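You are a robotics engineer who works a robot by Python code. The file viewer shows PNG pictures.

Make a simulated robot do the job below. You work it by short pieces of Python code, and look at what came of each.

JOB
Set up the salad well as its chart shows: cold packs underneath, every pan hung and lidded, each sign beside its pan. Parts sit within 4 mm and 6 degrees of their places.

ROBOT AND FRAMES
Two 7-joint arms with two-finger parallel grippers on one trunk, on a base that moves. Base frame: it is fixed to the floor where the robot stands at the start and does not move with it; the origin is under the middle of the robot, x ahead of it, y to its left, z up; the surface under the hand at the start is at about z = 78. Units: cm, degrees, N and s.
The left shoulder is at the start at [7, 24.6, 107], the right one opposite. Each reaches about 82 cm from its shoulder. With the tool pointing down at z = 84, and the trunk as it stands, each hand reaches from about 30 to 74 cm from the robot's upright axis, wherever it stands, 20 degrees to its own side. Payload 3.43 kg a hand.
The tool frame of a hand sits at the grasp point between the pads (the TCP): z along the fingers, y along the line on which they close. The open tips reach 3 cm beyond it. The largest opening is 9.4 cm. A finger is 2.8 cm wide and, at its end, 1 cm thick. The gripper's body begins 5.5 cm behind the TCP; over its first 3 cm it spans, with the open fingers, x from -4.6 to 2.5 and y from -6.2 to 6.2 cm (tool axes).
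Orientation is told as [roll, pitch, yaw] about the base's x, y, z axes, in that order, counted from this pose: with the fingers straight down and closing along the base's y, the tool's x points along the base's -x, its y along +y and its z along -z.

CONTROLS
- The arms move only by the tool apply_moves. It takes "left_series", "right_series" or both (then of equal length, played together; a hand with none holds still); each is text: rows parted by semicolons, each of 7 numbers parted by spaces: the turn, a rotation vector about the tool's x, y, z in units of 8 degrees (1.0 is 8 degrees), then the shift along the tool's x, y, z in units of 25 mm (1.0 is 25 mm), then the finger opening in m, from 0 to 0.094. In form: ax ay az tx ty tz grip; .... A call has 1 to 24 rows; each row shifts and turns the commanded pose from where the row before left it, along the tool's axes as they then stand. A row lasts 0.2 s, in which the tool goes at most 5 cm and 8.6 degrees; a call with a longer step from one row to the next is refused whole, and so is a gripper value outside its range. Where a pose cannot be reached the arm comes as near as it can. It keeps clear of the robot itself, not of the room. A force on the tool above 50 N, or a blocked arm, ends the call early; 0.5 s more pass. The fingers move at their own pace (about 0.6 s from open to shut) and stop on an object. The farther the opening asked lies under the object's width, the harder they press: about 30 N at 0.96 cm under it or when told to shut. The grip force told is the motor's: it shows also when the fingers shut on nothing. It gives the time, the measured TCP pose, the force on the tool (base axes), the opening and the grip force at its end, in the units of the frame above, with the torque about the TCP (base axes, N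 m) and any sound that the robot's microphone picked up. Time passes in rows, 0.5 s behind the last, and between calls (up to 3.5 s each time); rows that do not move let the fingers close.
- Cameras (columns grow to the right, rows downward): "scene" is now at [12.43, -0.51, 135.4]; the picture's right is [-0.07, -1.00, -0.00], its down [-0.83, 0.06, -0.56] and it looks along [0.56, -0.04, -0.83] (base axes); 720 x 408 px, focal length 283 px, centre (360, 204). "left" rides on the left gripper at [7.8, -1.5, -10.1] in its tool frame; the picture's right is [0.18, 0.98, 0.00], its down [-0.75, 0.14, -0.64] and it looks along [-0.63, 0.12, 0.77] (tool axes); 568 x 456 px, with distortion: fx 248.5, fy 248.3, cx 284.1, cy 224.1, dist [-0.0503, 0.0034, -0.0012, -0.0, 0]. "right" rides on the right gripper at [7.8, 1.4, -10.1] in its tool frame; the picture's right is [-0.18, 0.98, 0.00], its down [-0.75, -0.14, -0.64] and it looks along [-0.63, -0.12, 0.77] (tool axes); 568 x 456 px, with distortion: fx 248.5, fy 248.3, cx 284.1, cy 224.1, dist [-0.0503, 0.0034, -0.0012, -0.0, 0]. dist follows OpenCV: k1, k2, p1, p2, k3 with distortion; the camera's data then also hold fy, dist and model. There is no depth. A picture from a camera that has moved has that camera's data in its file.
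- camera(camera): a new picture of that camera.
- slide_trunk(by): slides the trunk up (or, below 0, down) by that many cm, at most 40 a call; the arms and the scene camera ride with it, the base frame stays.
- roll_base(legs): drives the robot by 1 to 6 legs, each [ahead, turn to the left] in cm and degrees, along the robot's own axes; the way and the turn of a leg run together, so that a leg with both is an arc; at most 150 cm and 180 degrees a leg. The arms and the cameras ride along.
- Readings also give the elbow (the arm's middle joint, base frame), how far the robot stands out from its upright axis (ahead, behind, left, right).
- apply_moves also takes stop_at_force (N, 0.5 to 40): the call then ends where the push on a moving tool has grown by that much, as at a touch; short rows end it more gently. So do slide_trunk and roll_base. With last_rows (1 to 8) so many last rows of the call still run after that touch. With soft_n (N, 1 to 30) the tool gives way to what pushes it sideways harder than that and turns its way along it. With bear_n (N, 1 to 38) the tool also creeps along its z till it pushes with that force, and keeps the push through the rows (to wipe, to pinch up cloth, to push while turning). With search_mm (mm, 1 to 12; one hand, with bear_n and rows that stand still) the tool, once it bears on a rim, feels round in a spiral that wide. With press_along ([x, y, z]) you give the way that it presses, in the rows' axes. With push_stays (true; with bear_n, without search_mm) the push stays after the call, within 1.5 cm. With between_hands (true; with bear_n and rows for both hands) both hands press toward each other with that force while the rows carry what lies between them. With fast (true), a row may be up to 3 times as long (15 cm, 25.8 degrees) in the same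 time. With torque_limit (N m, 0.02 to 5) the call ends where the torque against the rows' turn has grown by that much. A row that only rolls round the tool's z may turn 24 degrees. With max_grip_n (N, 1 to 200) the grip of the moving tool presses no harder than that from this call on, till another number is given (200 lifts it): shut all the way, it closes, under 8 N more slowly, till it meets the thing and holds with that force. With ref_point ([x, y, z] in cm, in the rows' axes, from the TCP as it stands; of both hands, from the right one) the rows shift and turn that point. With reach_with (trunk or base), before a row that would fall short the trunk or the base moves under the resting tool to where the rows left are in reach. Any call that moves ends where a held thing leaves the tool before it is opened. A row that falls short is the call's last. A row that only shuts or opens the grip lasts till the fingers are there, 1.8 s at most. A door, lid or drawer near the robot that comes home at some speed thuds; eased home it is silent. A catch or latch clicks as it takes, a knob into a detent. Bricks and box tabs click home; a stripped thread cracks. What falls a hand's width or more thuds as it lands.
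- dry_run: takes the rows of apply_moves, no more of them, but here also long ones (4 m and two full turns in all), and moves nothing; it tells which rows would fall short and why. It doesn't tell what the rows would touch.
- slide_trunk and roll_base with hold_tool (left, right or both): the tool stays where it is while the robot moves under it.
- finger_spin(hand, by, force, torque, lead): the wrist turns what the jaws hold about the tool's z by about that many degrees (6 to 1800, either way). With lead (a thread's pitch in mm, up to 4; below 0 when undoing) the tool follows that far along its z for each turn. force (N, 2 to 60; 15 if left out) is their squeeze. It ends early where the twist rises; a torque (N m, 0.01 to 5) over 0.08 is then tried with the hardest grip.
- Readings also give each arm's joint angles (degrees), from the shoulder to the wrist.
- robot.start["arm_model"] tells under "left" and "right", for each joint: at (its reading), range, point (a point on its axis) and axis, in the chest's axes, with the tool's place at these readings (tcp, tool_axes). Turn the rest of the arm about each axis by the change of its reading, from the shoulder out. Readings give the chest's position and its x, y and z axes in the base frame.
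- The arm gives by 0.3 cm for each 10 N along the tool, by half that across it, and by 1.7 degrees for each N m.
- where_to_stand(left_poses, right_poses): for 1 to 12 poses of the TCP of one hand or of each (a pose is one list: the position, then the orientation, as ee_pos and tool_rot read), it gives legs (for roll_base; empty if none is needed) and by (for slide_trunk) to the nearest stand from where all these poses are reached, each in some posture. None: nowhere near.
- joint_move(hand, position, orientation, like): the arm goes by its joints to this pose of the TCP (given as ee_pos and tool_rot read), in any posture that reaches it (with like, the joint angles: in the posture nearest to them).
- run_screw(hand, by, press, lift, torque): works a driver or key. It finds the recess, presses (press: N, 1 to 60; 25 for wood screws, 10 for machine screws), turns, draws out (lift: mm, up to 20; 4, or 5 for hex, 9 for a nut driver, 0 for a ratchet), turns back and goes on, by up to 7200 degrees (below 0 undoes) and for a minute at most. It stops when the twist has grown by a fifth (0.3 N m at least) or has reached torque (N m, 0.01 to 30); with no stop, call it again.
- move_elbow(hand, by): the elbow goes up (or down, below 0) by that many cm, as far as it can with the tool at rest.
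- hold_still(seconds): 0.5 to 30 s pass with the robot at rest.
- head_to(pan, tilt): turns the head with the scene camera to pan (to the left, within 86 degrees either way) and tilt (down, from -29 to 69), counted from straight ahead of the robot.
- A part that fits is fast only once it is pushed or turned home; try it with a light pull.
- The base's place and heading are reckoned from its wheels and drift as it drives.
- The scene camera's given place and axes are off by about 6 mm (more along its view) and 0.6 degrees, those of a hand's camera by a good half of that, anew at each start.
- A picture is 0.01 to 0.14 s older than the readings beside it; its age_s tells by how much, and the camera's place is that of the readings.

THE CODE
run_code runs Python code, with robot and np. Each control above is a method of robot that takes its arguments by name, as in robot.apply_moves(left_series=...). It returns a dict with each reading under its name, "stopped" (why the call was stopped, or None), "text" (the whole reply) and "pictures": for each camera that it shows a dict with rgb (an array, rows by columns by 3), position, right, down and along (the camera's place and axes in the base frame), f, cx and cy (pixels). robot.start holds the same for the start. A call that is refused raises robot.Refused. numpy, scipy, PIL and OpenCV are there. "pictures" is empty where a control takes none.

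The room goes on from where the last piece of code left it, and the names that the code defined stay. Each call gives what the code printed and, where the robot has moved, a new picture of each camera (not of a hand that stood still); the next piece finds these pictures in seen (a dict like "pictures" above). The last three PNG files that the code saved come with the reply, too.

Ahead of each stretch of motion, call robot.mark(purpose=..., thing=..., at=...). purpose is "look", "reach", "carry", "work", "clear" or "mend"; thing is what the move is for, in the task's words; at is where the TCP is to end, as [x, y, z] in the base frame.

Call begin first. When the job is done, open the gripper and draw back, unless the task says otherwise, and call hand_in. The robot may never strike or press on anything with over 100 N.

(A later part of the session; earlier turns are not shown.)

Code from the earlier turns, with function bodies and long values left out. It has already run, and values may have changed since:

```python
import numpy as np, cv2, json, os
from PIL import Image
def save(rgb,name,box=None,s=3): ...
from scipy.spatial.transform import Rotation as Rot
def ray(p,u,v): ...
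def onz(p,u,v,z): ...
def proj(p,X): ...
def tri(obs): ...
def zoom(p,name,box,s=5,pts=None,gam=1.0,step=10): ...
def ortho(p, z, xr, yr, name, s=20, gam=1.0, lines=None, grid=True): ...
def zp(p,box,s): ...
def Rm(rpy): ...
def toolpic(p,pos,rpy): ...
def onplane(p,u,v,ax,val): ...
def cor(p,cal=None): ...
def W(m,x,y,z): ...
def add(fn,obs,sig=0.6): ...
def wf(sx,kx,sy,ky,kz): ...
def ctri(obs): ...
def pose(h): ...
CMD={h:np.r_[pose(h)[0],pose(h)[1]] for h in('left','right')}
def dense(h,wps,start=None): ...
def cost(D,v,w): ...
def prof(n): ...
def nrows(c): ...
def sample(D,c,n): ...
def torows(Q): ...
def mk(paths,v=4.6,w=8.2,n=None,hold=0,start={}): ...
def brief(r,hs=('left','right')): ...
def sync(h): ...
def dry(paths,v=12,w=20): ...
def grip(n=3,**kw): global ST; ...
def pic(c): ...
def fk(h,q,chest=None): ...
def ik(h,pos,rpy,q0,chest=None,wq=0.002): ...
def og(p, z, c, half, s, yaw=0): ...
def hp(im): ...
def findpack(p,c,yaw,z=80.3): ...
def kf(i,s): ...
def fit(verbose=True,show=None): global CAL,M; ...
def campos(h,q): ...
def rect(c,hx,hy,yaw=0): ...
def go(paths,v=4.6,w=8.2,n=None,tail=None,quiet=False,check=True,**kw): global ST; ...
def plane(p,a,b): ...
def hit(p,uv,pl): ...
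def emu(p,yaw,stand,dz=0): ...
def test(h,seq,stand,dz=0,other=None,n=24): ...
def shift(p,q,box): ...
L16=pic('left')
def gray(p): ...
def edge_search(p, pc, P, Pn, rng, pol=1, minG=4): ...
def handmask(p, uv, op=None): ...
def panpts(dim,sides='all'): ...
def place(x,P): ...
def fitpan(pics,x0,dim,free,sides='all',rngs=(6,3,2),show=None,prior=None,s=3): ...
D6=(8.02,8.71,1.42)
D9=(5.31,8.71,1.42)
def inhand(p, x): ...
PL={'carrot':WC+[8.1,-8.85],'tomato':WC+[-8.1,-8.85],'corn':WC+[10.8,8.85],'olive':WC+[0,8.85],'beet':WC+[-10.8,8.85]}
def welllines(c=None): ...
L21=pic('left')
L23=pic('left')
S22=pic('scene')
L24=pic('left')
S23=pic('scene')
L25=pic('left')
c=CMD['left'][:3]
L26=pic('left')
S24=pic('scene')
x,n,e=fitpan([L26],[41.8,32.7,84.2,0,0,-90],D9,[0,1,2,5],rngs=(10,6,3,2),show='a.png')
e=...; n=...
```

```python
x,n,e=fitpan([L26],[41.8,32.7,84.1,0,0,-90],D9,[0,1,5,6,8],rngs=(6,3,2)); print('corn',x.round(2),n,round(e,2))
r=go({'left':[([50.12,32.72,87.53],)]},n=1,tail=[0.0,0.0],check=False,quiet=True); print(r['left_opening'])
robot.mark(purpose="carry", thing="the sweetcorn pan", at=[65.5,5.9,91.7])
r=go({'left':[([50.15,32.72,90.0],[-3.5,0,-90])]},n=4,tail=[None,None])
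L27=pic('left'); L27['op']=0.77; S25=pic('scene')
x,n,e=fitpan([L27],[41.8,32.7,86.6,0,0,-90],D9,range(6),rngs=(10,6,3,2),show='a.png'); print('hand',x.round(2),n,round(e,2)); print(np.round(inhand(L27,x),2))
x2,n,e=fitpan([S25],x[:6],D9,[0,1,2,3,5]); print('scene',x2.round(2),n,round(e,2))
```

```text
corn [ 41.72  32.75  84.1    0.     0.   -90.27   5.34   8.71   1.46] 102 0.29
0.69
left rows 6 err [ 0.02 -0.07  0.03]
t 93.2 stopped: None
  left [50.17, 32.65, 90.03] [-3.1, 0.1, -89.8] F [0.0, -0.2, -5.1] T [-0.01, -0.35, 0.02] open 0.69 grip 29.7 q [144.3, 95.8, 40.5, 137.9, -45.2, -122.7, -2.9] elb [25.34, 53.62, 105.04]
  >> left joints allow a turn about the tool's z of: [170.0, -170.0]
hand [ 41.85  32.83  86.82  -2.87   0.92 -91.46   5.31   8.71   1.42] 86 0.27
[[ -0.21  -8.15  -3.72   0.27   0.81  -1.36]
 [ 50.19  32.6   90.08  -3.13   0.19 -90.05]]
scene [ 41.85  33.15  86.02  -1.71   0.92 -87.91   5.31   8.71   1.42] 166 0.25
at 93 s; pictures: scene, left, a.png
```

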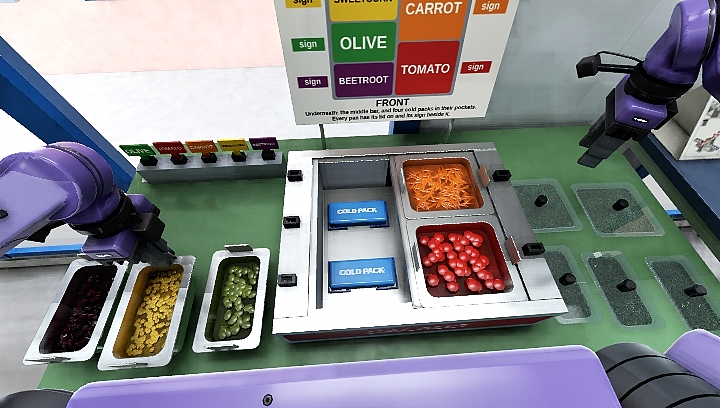

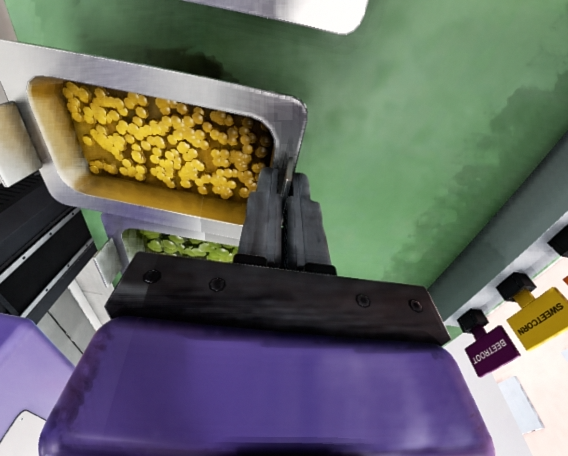

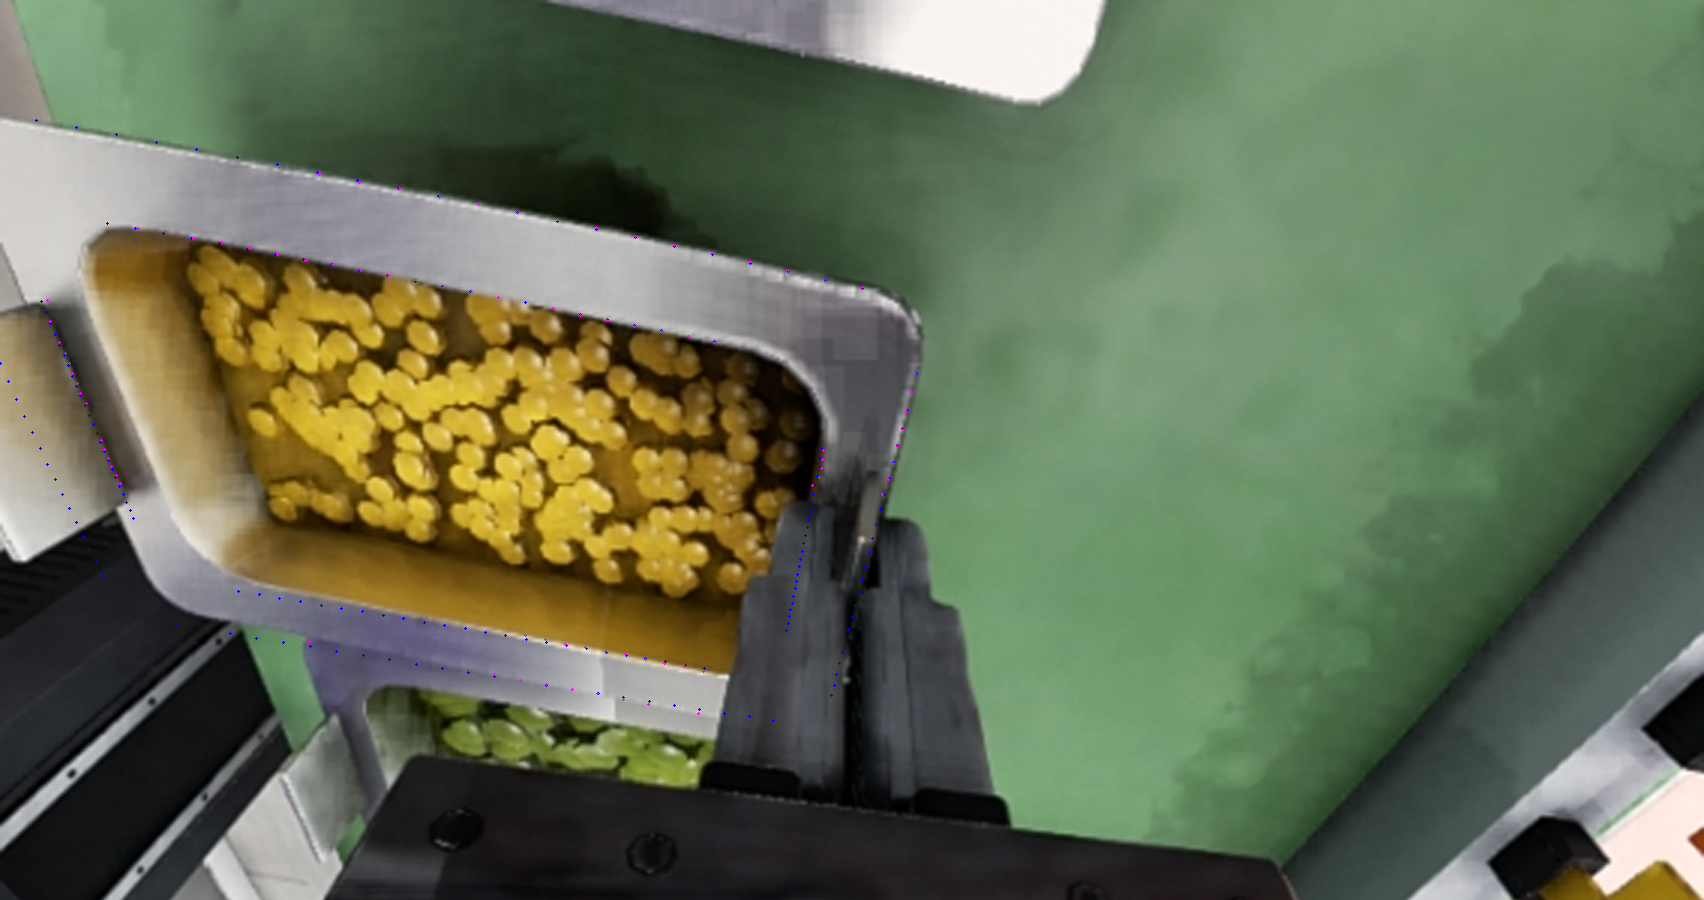

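```python
def fromhand(p,xh):
    _,H=inhand(p,np.zeros(6)); Rh=Rot.from_euler('xyz',H[3:],degrees=True)
    return np.r_[H[:3]+Rh.apply(xh[:3]),(Rh*Rot.from_euler('xyz',xh[3:6],degrees=True)).as_euler('xyz',degrees=True)]
def gray(p):
    if '_g2' not in p:
        a=np.asarray(p['rgb']).astype(np.float32); p['_g2']=cv2.GaussianBlur(a.min(2)*0.85+a.mean(2)*0.15,(0,0),0.7)
    return p['_g2']
x,n,e=fitpan([L27],fromhand(L27,np.array([0,-8.02,-4.15,4.8,0,0])),D9,range(6),rngs=(5,3,2),show='a.png'); print('hand',x.round(2),n,round(e,2)); print(np.round(inhand(L27,x),2))
x2,n,e=fitpan([S25],x[:6],D9,[0,1,2,3,5]); print('scene',x2.round(2),n,round(e,2))
```

```text
hand [ 41.92  32.77  86.59   4.12   1.43 -89.34   5.31   8.71   1.42] 108 0.39
[[ -0.16  -8.06  -3.94   7.25   1.2    0.78]
 [ 50.19  32.6   90.08  -3.13   0.19 -90.05]]
scene [ 41.94  32.86  86.48   2.21   1.43 -90.67   5.31   8.71   1.42] 161 0.21
at 93 s; pictures: a.png
```

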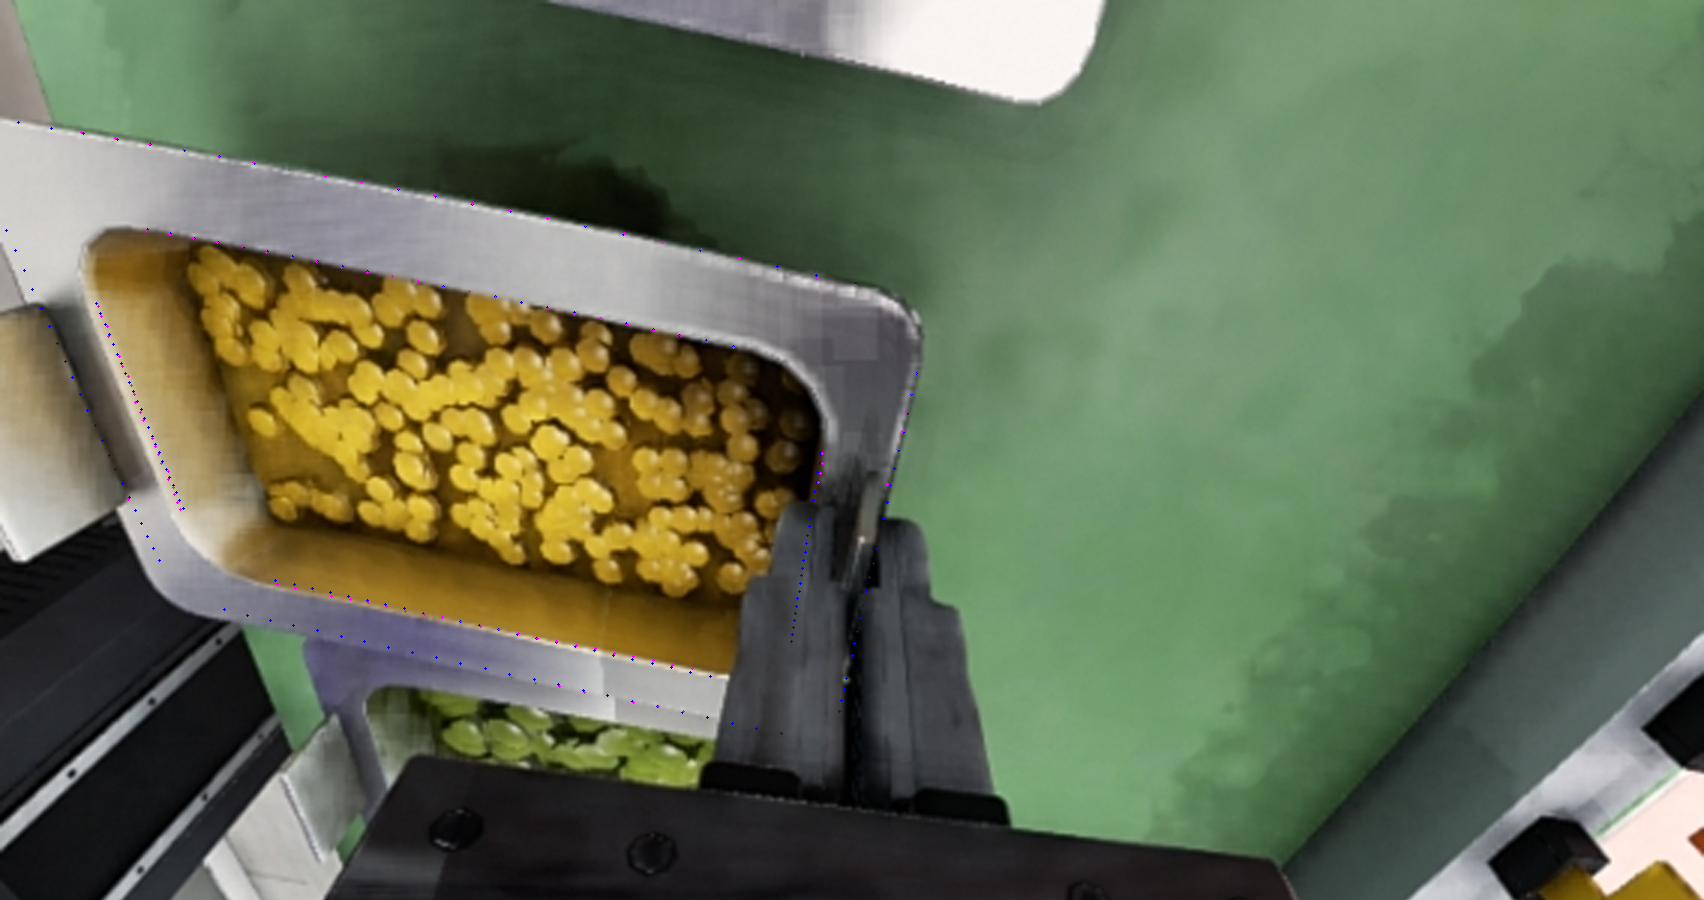

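```python
SD=['ox+','ox-','ix+','ix-','oy+','iy+']
for p,D,nm in((L27,D9,'corn'),(L16,D6,'carrot'),(L21,D6,'tomato')):
    x,n,e=fitpan([p],fromhand(p,np.array([0,-8.02,-4.15,4.8,0,0])),D,range(6),sides=SD,rngs=(5,3,2),prior={5:0.15,4:0.5},show='a.png' if nm=='corn' else None); print(nm,x.round(2),n,round(e,2),np.round(inhand(p,x)[0],2))
    print('  tab corners',(proj(cor(p),place(x,np.array([[2.2,-8.3,0],[2.2,-8.3,2.6]])))*3+1.5).round(0).tolist())
```

```text
corn [ 41.89  32.73  86.5    1.88   0.32 -90.06   5.31   8.71   1.42] 103 0.32 [-0.11 -8.09 -4.03  5.02  0.13 -0.  ]
  tab corners [[130.0, 499.0], [29.0, 557.0]]
carrot [62.69 42.52 85.71  5.11 -1.57 -0.36  8.02  8.71  1.42] 81 0.21 [-0.14 -7.99 -4.33  5.18 -1.79 -0.02]
  tab corners [[141.0, 495.0], [41.0, 547.0]]
tomato [63.26 23.48 86.18  0.24 -1.88  0.07  8.02  8.71  1.42] 83 0.2 [-0.1  -7.99 -4.35  5.28 -1.79  0.03]
  tab corners [[143.0, 496.0], [43.0, 549.0]]
at 93 s; pictures: a.png
```

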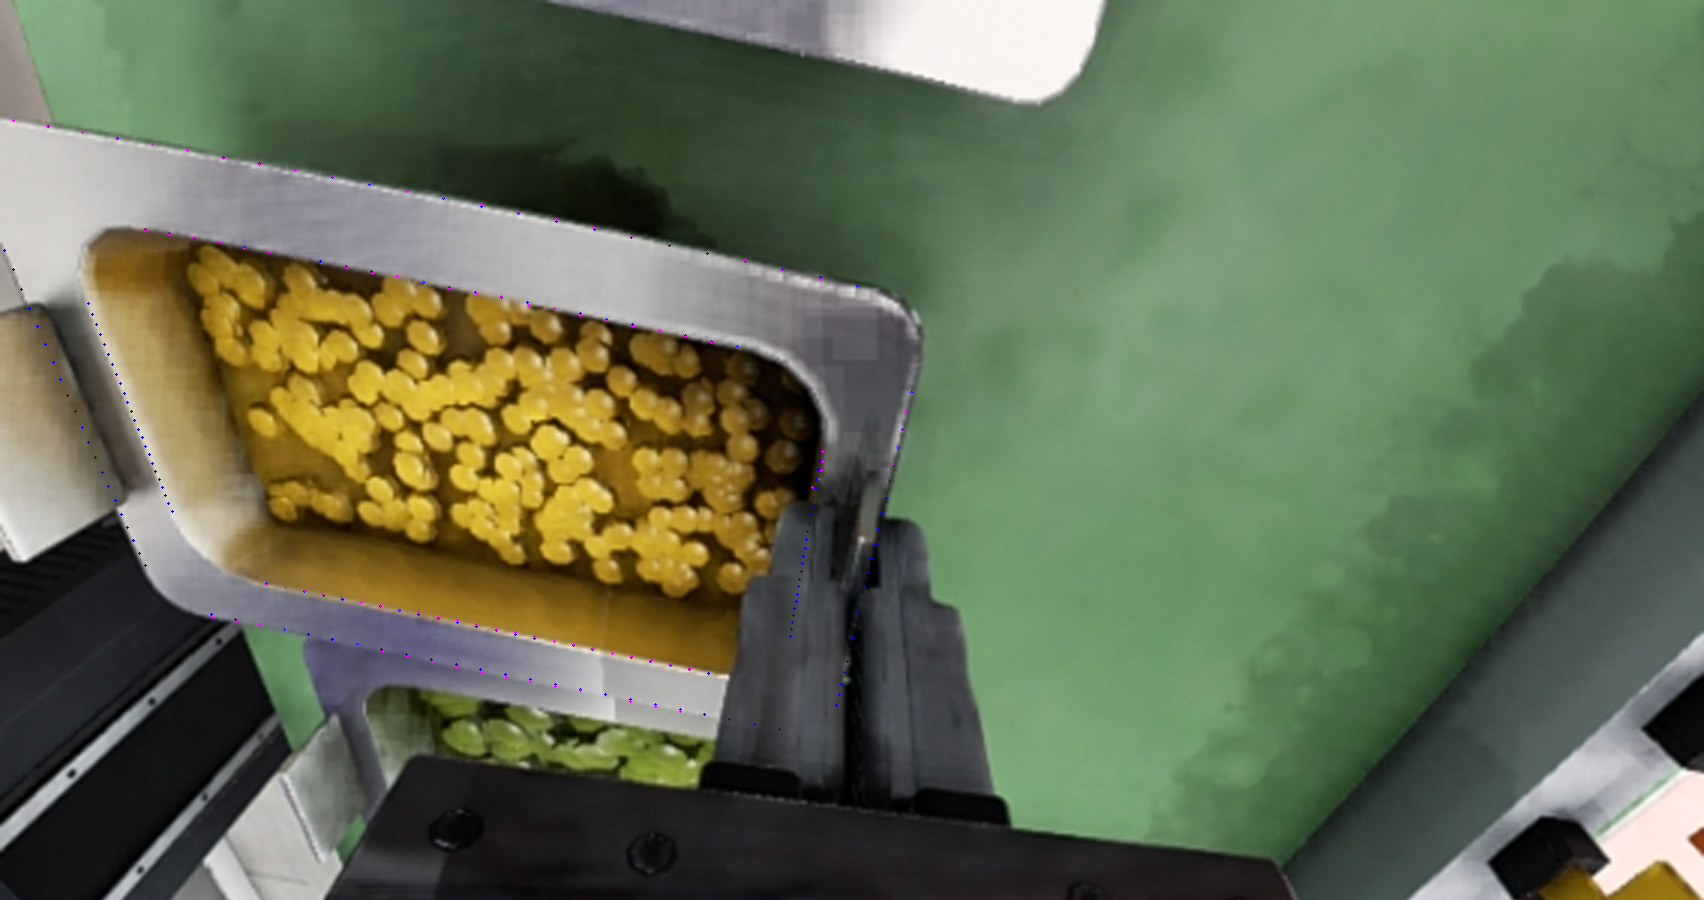

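```python
WC=np.array([54.78,-11.3])
PL.update({'corn':WC+[10.8,8.92],'olive':WC+[0,8.92],'beet':WC+[-10.8,8.92]})
t=PL['corn']+[0.08,8.41]
paths={'left':[([55,32.7,101.8],[-5,0,-85],None,3),([t[0]-1,13,102],[-5,0,-8],None,4),([*t,102],[-5,0,0],None,2.5),([*t,98.9],)]}
Q=mk(paths,3.6,7); print(len(Q['left'])-1,Q['left'][:,[0,1,2,5]].round(1).tolist())
r=go(paths,3.6,7)
L28=pic('left'); L28['op']=0.77; S26=pic('scene')
def held9(p,show=None):
    x,n,e=fitpan([p],fromhand(p,np.array([-0.1,-8.09,-4.03,5,0,0])),D9,range(6),sides=SD,rngs=(5,3,2),prior={5:0.15,4:0.3,3:0.5},show=show); print('hand',x.round(2),n,round(e,2),np.round(inhand(p,x),2)); return x
x=held9(L28,'b.png')
x2,n,e=fitpan([S26],x[:6],D9,[0,1,2,3,5]); print('scene',x2.round(2),n,round(e,2),PL['corn'])
a=ortho(cor(L28),88.1,(50,74),(-15,12),None,s=31,lines=welllines()[1:],gam=1.5); b=ortho(cor(L28),88.7,(50,74),(-15,12),None,s=31,lines=welllines()[:1],gam=1.5)
Image.fromarray(np.hstack([a,b])).save('a.png')
```

```text
19 [[50.2, 32.7, 90.0, -90.0], [50.7, 32.7, 91.4, -89.4], [51.8, 32.7, 94.1, -88.3], [53.1, 32.7, 97.3, -86.9], [54.5, 32.5, 100.4, -84.7], [55.8, 30.9, 101.7, -78.2], [56.7, 29.3, 101.8, -71.5], [57.5, 27.5, 101.9, -64.9], [58.4, 25.8, 101.9, -58.2], [59.2, 24.1, 101.9, -51.6], [60.0, 22.4, 101.9, -44.9], [60.9, 20.7, 101.9, -38.3], [61.7, 19.0, 101.9, -31.6], [62.5, 17.3, 102.0, -24.9], [63.4, 15.6, 102.0, -18.3], [64.2, 13.5, 102.0, -11.6], [65.0, 10.5, 102.0, -5.3], [65.5, 7.1, 101.8, -1.2], [65.7, 6.0, 99.9, 0.0], [65.7, 6.0, 98.9, 0.0]]
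left rows 19 err [-0.04  0.09  0.28]
t 97.8 stopped: None
  left [65.62, 6.12, 99.18] [-4.9, 0.1, -0.1] F [0.8, -0.4, -4.9] T [0.39, -0.01, -0.01] open 0.69 grip 30.1 q [140.0, 17.7, 47.3, 96.6, -16.8, -77.9, 71.7] elb [43.95, 31.31, 127.64]
  >> left joints allow a turn about the tool's z of: [310.0, -140.0]
hand [65.52 -2.36 95.76  0.02  0.09 -0.21  5.31  8.71  1.42] 87 0.22 [[-0.13 -8.11 -4.08  4.95  0.02 -0.01]
 [65.68  6.07 99.13 -4.93  0.08 -0.2 ]]
scene [65.25 -2.34 96.    1.6   0.09  1.06  5.31  8.71  1.42] 128 0.34 [65.58 -2.38]
at 98 s; pictures: scene, left, b.png, a.png
```

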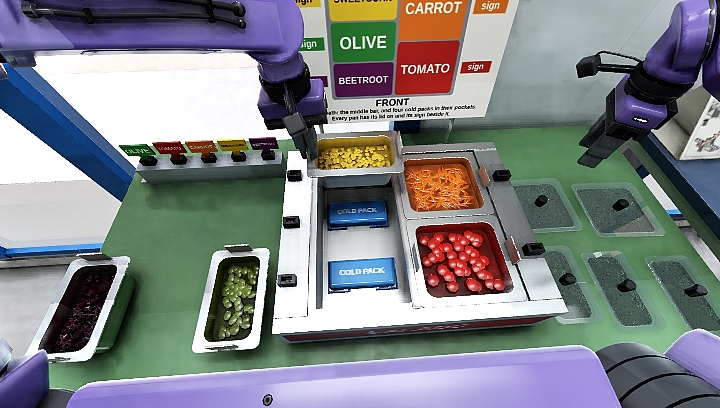

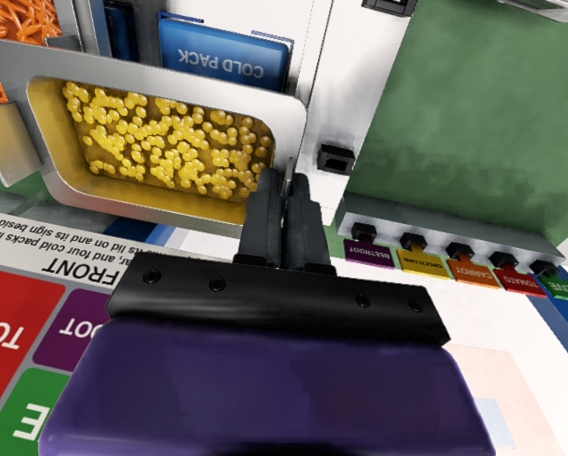

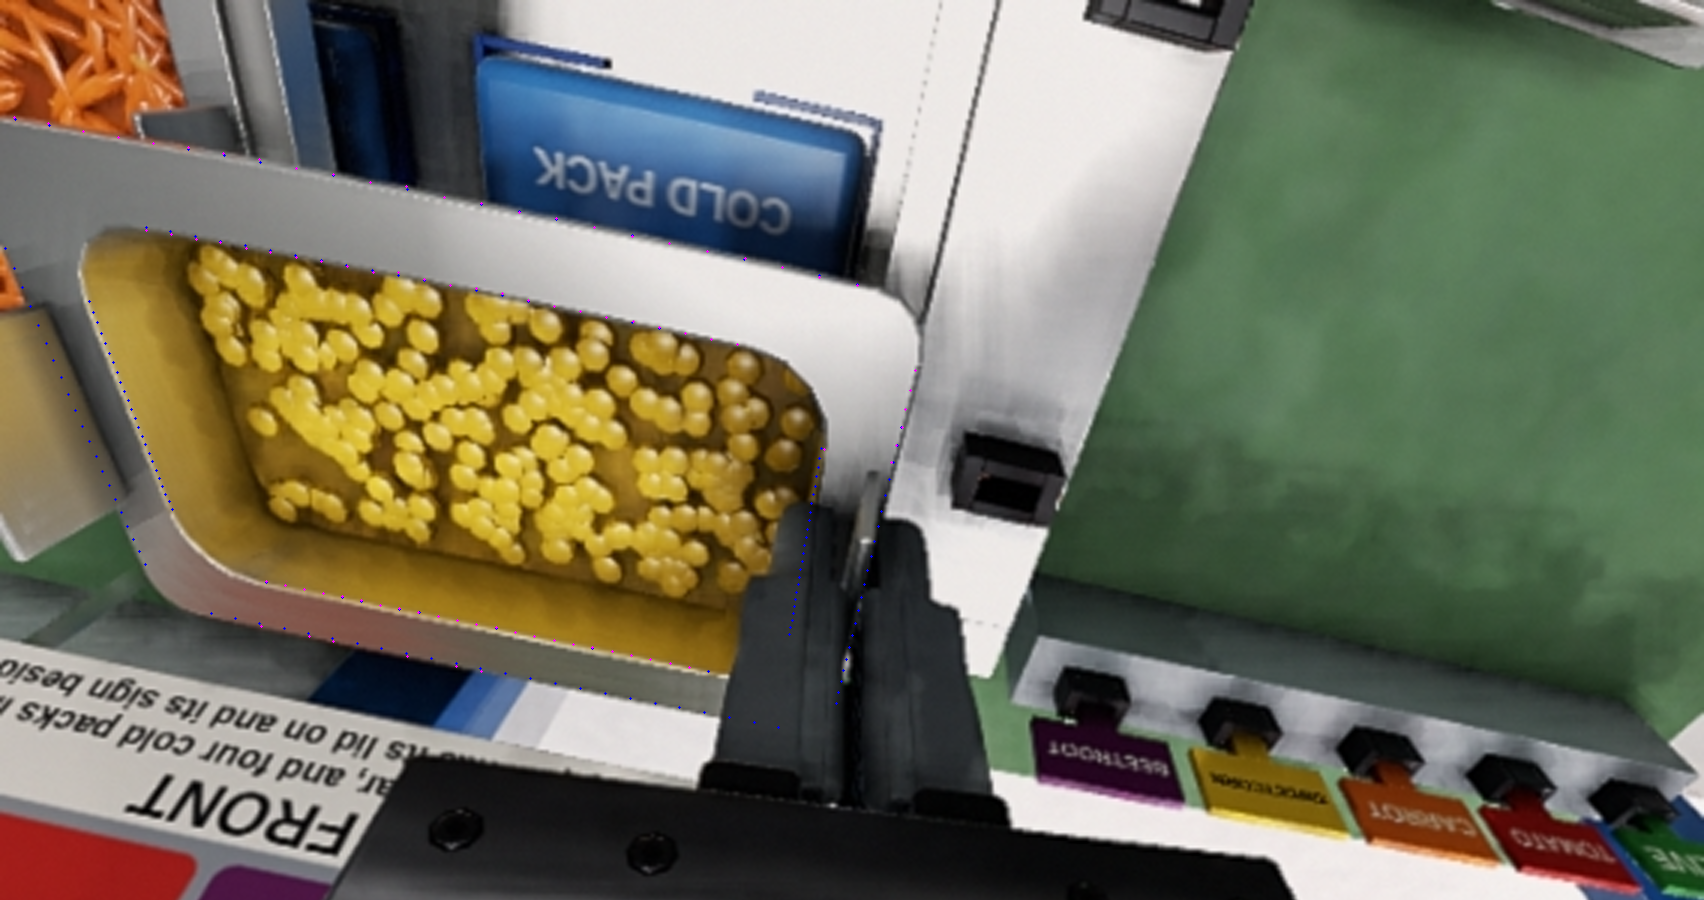

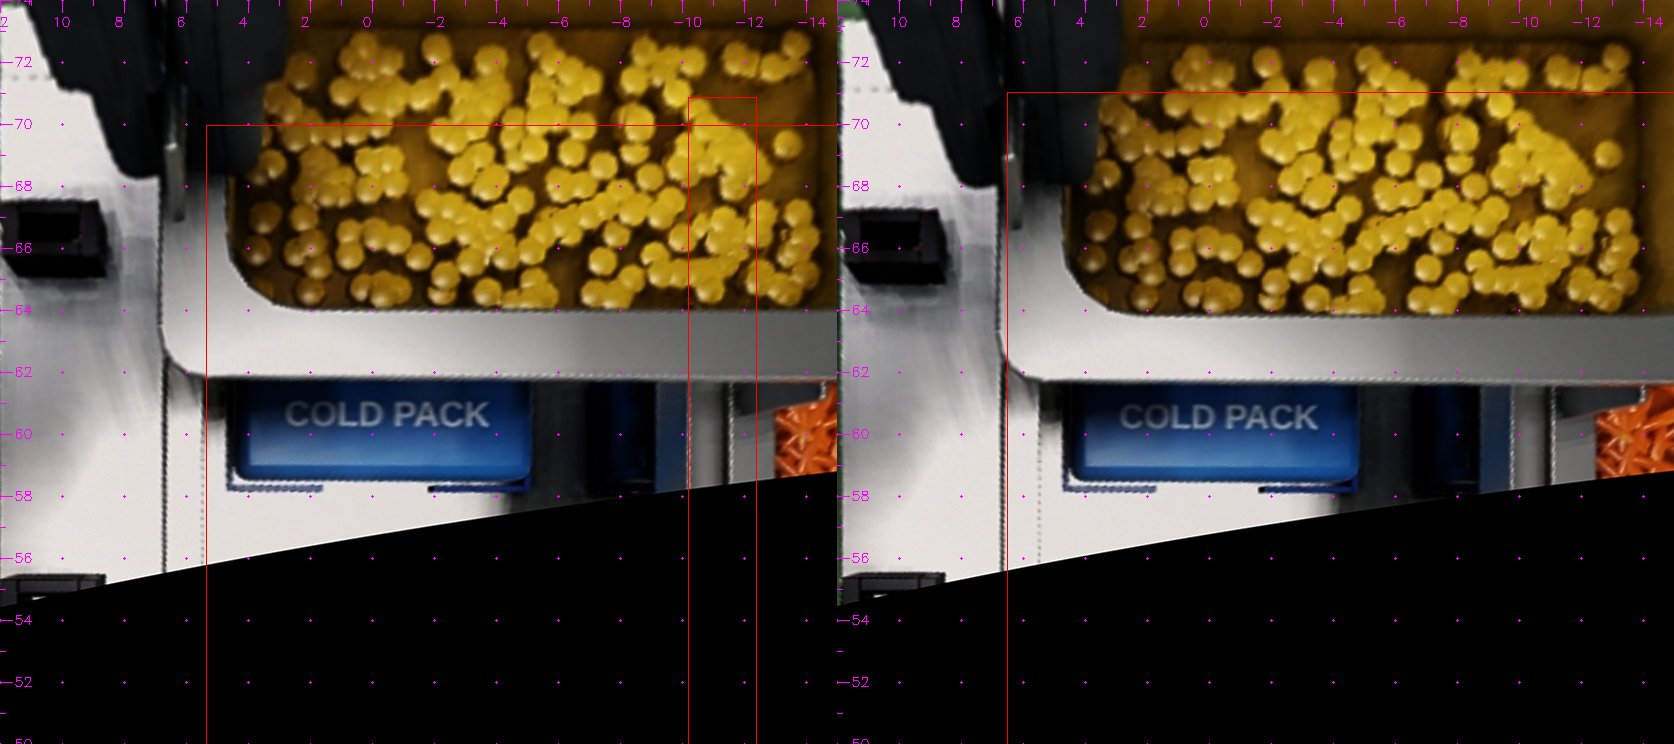

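```python
c=CMD['left'][:3]+[0.1,0.03,0]
r=go({'left':[([c[0],c[1],97.8],[-5,0,0.15],None,0.5),([c[0],c[1],91.1],)]},n=17,stop_at_force=3.5)
L29=pic('left'); L29['op']=0.77; S27=pic('scene')
x=held9(L29)
ortho(cor(L29),88.45,(57,74),(-15,10),'a.png',s=60,gam=1.5)
zoom(S27,'b.png',(280,130,430,220),10,gam=1.5)
```

```text
left rows 17 err [ 0.11 -0.02  1.23]
t 101.4 stopped: stopped in row 16 (left hand): the force on the tool changed by as much as was asked; the commanded pose now lies on the row's line, as far along as the tool got
  left [65.87, 6.04, 92.33] [-4.9, 0.2, -0.1] F [-0.1, -1.2, -3.8] T [0.36, 0.01, -0.01] open 0.68 grip 30.1 q [134.6, 16.0, 44.0, 99.2, -24.2, -67.4, 69.8] elb [45.92, 30.63, 125.38]
  >> left joints allow a turn about the tool's z of: [300.0, -140.0]
  >> stopped in row 16 (left hand): the force on the tool changed by as much as was asked; the commanded pose now lies on the row's line, as far along as the tool got
hand [65.6  -2.44 89.13  0.04 -0.   -0.19  5.31  8.71  1.42] 99 0.31 [[-0.12 -8.1  -3.99  4.94 -0.23 -0.  ]
 [65.77  5.97 92.41 -4.9   0.23 -0.21]]
at 101 s; pictures: scene, left, a.png, b.png
```

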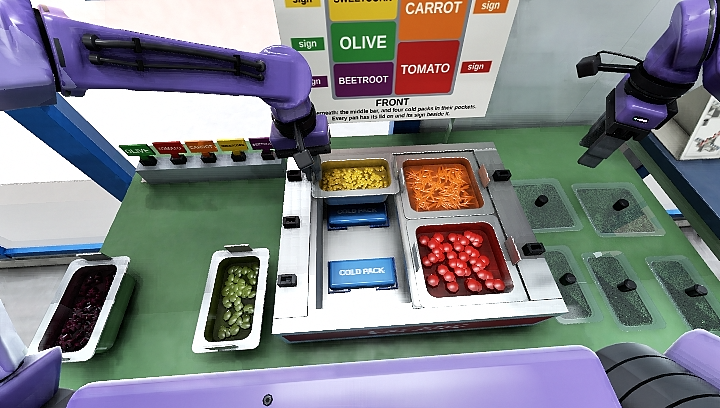

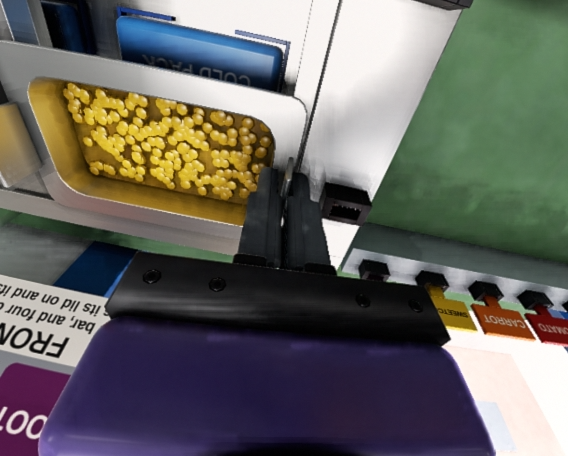

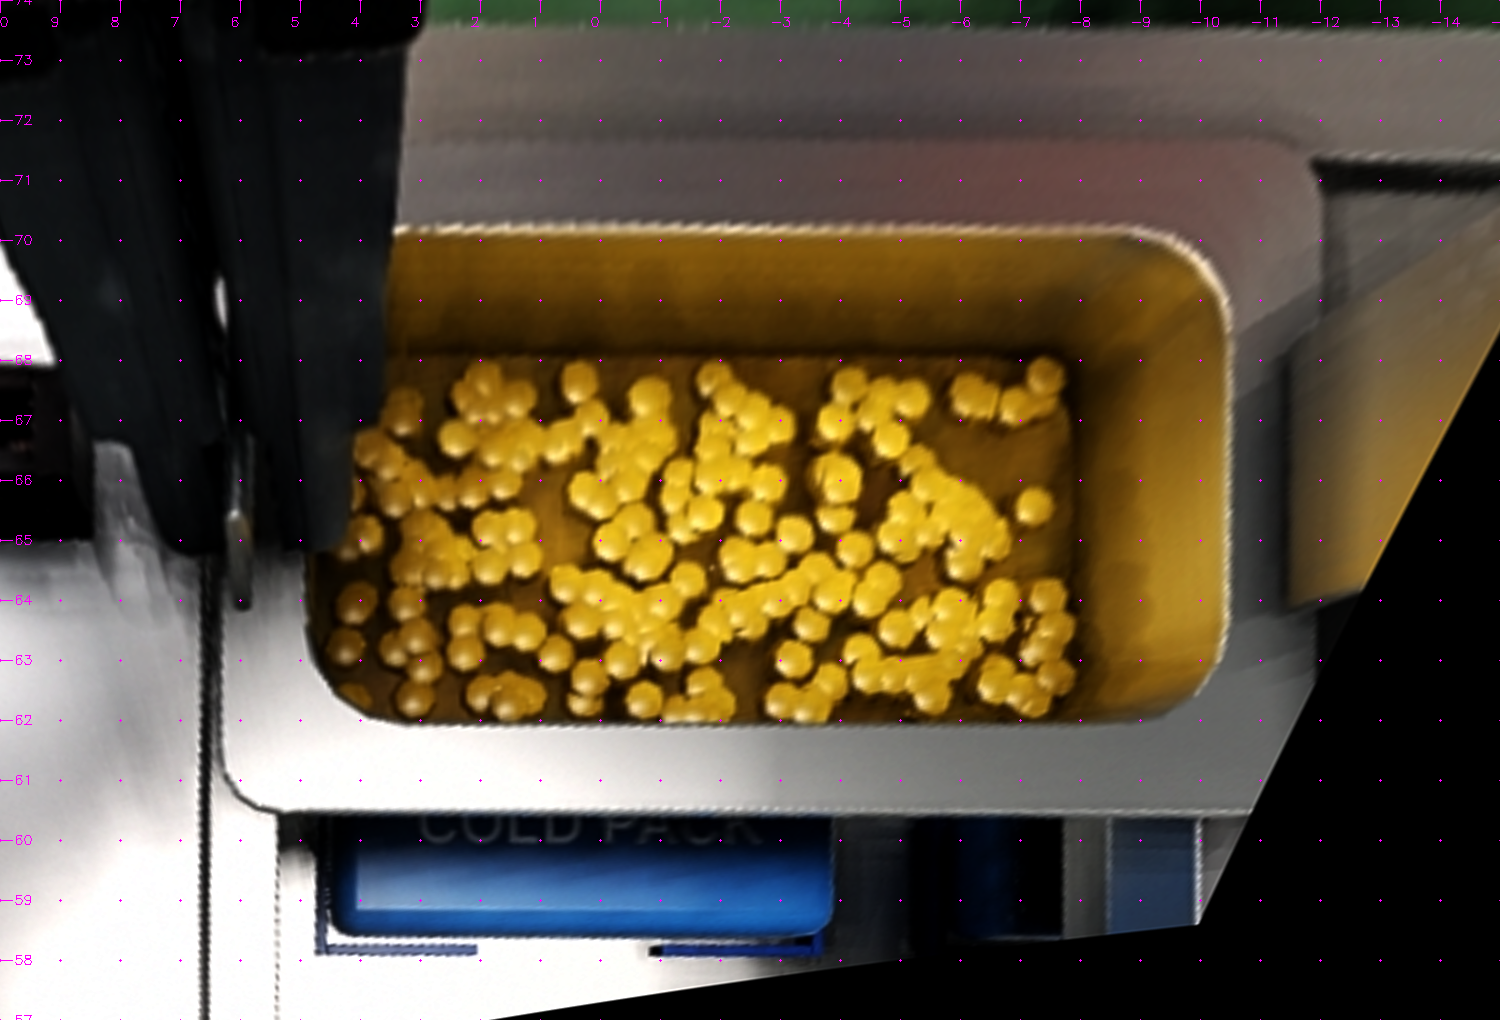

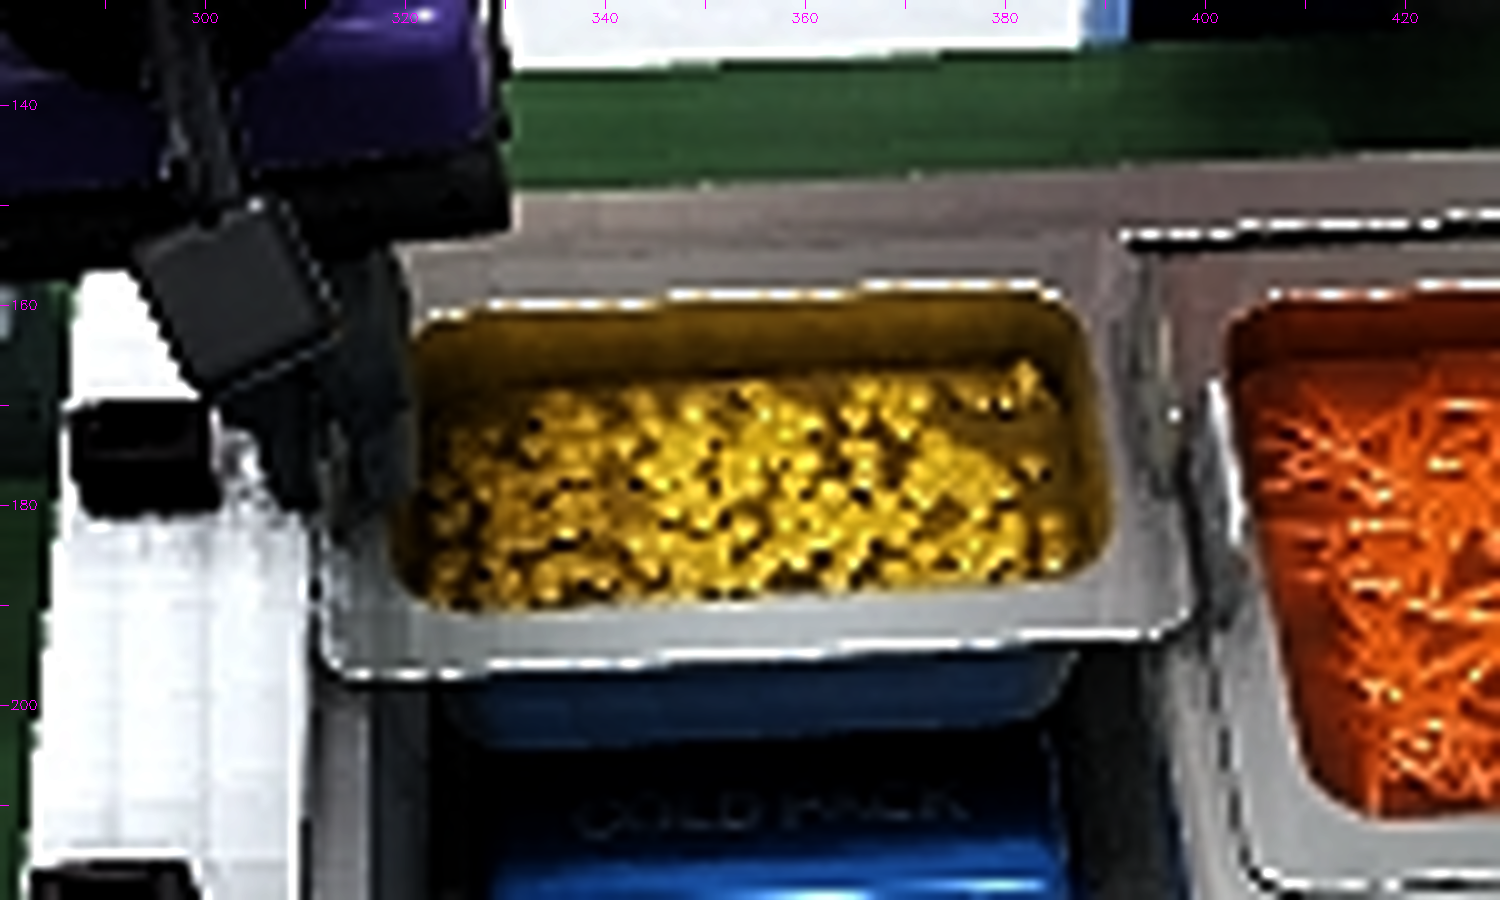

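```python
c=CMD['left'][:3]+[-0.17,0.0,0]
r=go({'left':[([c[0],c[1],c[2]],None,None,0.02),([c[0],c[1],c[2]-1.0],)]},n=7,stop_at_force=4,check=False)
L30=pic('left'); L30['op']=0.77; S28=pic('scene')
x=held9(L30)
ortho(cor(L30),88.45,(57,74),(-15,10),'a.png',s=60,gam=1.5)
```

```text
left rows 7 err [0.03 0.07 0.85]
t 103.1 stopped: stopped in row 6 (left hand): the force on the tool changed by as much as was asked; the commanded pose now lies on the row's line, as far along as the tool got
  left [65.73, 6.11, 92.18] [-4.9, 0.0, -0.1] F [-0.9, -0.1, -4.2] T [0.37, -0.01, -0.02] open 0.68 grip 30.1 q [134.7, 15.9, 43.7, 99.6, -24.5, -66.8, 69.7] elb [45.77, 30.81, 125.83]
  >> left joints allow a turn about the tool's z of: [300.0, -140.0]
  >> stopped in row 6 (left hand): the force on the tool changed by as much as was asked; the commanded pose now lies on the row's line, as far along as the tool got
hand [65.46 -2.37 88.85 -0.12  0.02 -0.21  5.31  8.71  1.42] 86 0.24 [[-0.12 -8.09 -4.    4.87 -0.01 -0.  ]
 [65.61  6.03 92.13 -4.99  0.02 -0.21]]
at 103 s; pictures: scene, a.png
```

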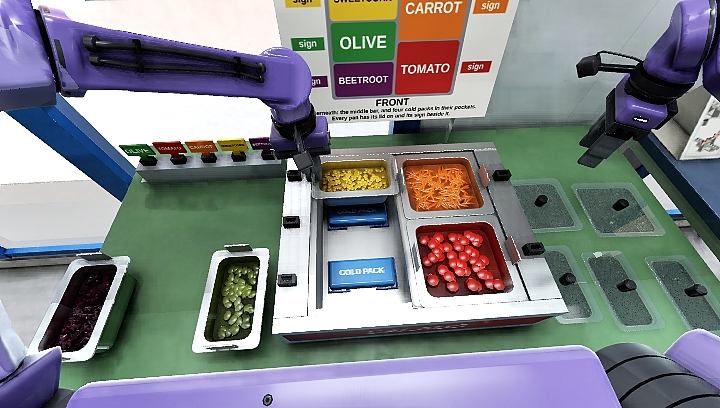

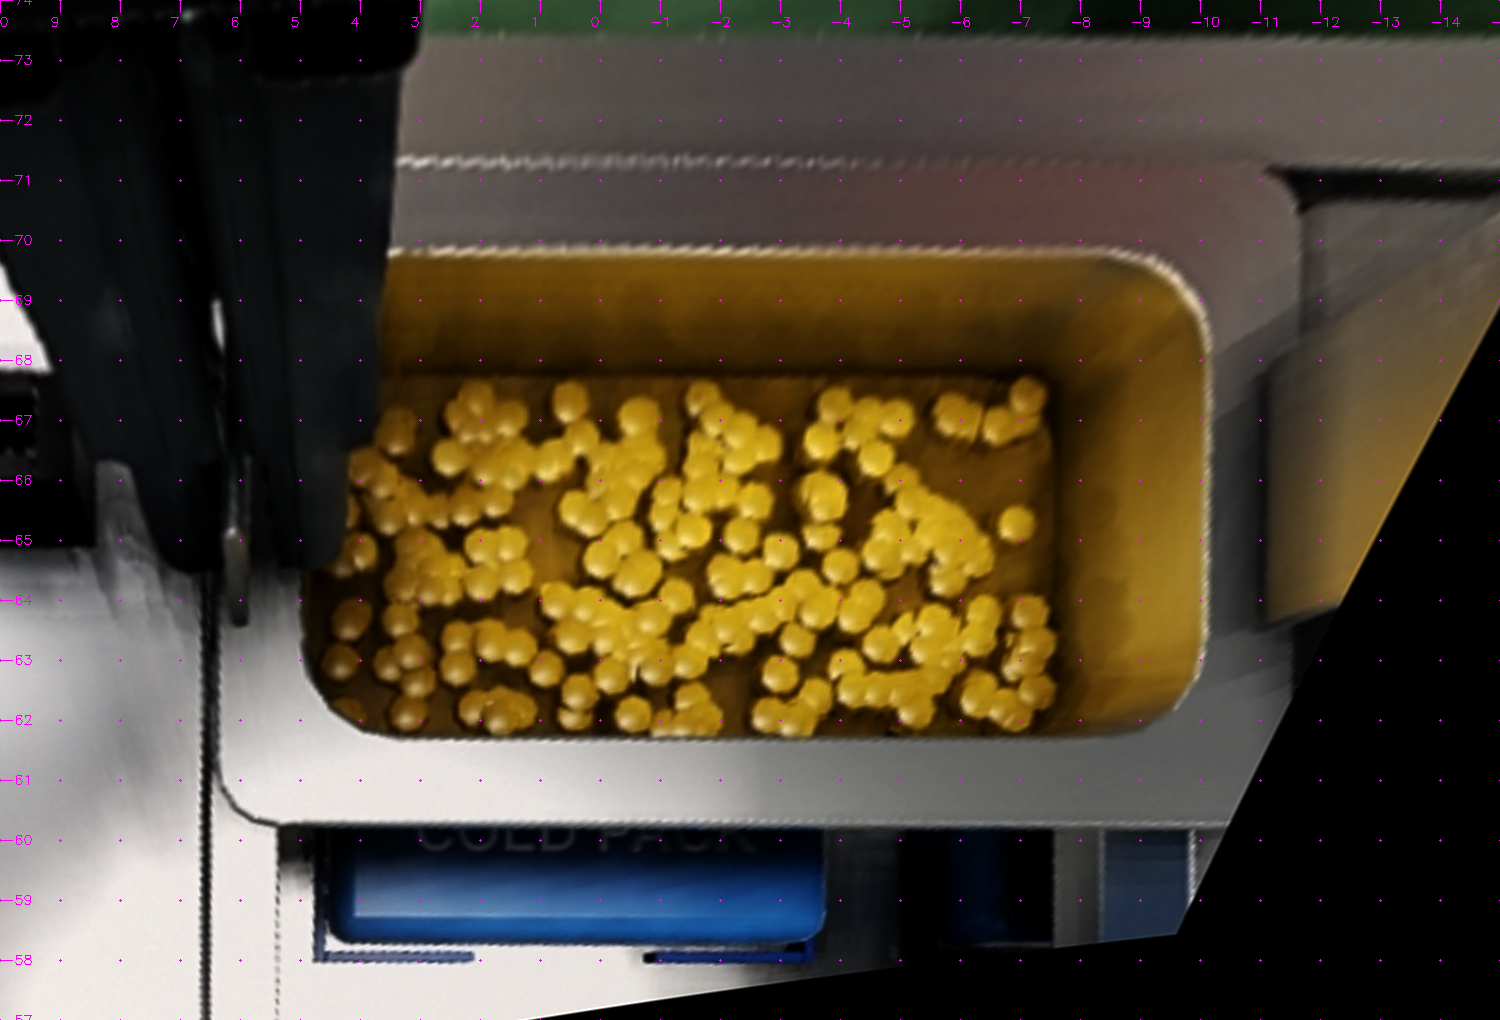

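```python
c=CMD['left'][:3]
r=go({'left':[([c[0]+0.12,c[1],c[2]],)]},n=1,tail=[None,None,0.016,0.016],check=False)
L31=pic('left'); L31['op']=1.6
x,n,e=fitpan([L31],[65.6,-2.4,88.45,0,0,0],D9,range(6),sides=['ix+','ix-','iy+','iy-','ox-'],rngs=(8,4,2),prior={4:0.5}); print('hand',x.round(2),n,round(e,2))
ortho(cor(L31),88.45,(57,74),(-15,10),'a.png',s=60,gam=1.5)
assert abs(x[2]-88.45)<0.3
robot.mark(purpose="reach", thing="the olive pan", at=[52.2,20.3,87.6])
c=CMD['left'][:3]
r=go({'left':[([c[0],c[1]+0.15,96.5],None,None,2),([52.15,20.27,96],[0,0,-90],0.02,3),([52.15,20.27,87.7],)]})
L32=pic('left'); L32['op']=2.0; S29=pic('scene')
x,n,e=fitpan([L32],[43.8,20.25,84.2,0,0,-90],D9,[0,1,2,5],sides=SD,rngs=(8,4,2)); print('olive',x.round(2),n,round(e,2)); print(np.round(inhand(L32,x),2))
```

```text
left rows 5 err [-0.15 -0.15  0.13]
t 104.3 stopped: None
  left [65.7, 5.96, 92.31] [-4.8, -0.5, -0.1] F [0.0, -1.4, 2.5] T [0.01, 0.0, -0.01] open 1.58 grip 0.1 q [134.9, 15.6, 43.7, 99.7, -24.8, -66.3, 69.9] elb [45.97, 30.63, 125.6]
  >> left joints allow a turn about the tool's z of: [300.0, -140.0]
hand [65.47 -2.51 88.5  -0.19  0.01  0.34  5.31  8.71  1.42] 100 0.19
left rows 15 err [-0.07 -0.15 -0.17]
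t 107.8 stopped: None
  left [52.08, 20.12, 87.53] [0.2, -0.3, -89.5] F [-0.4, 0.4, -0.6] T [0.01, 0.01, 0.04] open 2.01 grip 0.0 q [132.9, 59.9, 44.6, 138.2, -56.9, -83.7, 3.1] elb [37.75, 48.74, 116.69]
  >> left joints allow a turn about the tool's z of: [180.0, -270.0]
olive [ 43.64  20.38  84.03   0.     0.   -90.2    5.31   8.71   1.42] 103 0.37
[[ -0.2   -8.28  -3.33  -0.17   0.24  -0.5 ]
 [ 51.91  20.23  87.39   0.17  -0.24 -89.7 ]]
at 108 s; pictures: scene, left, a.png
```

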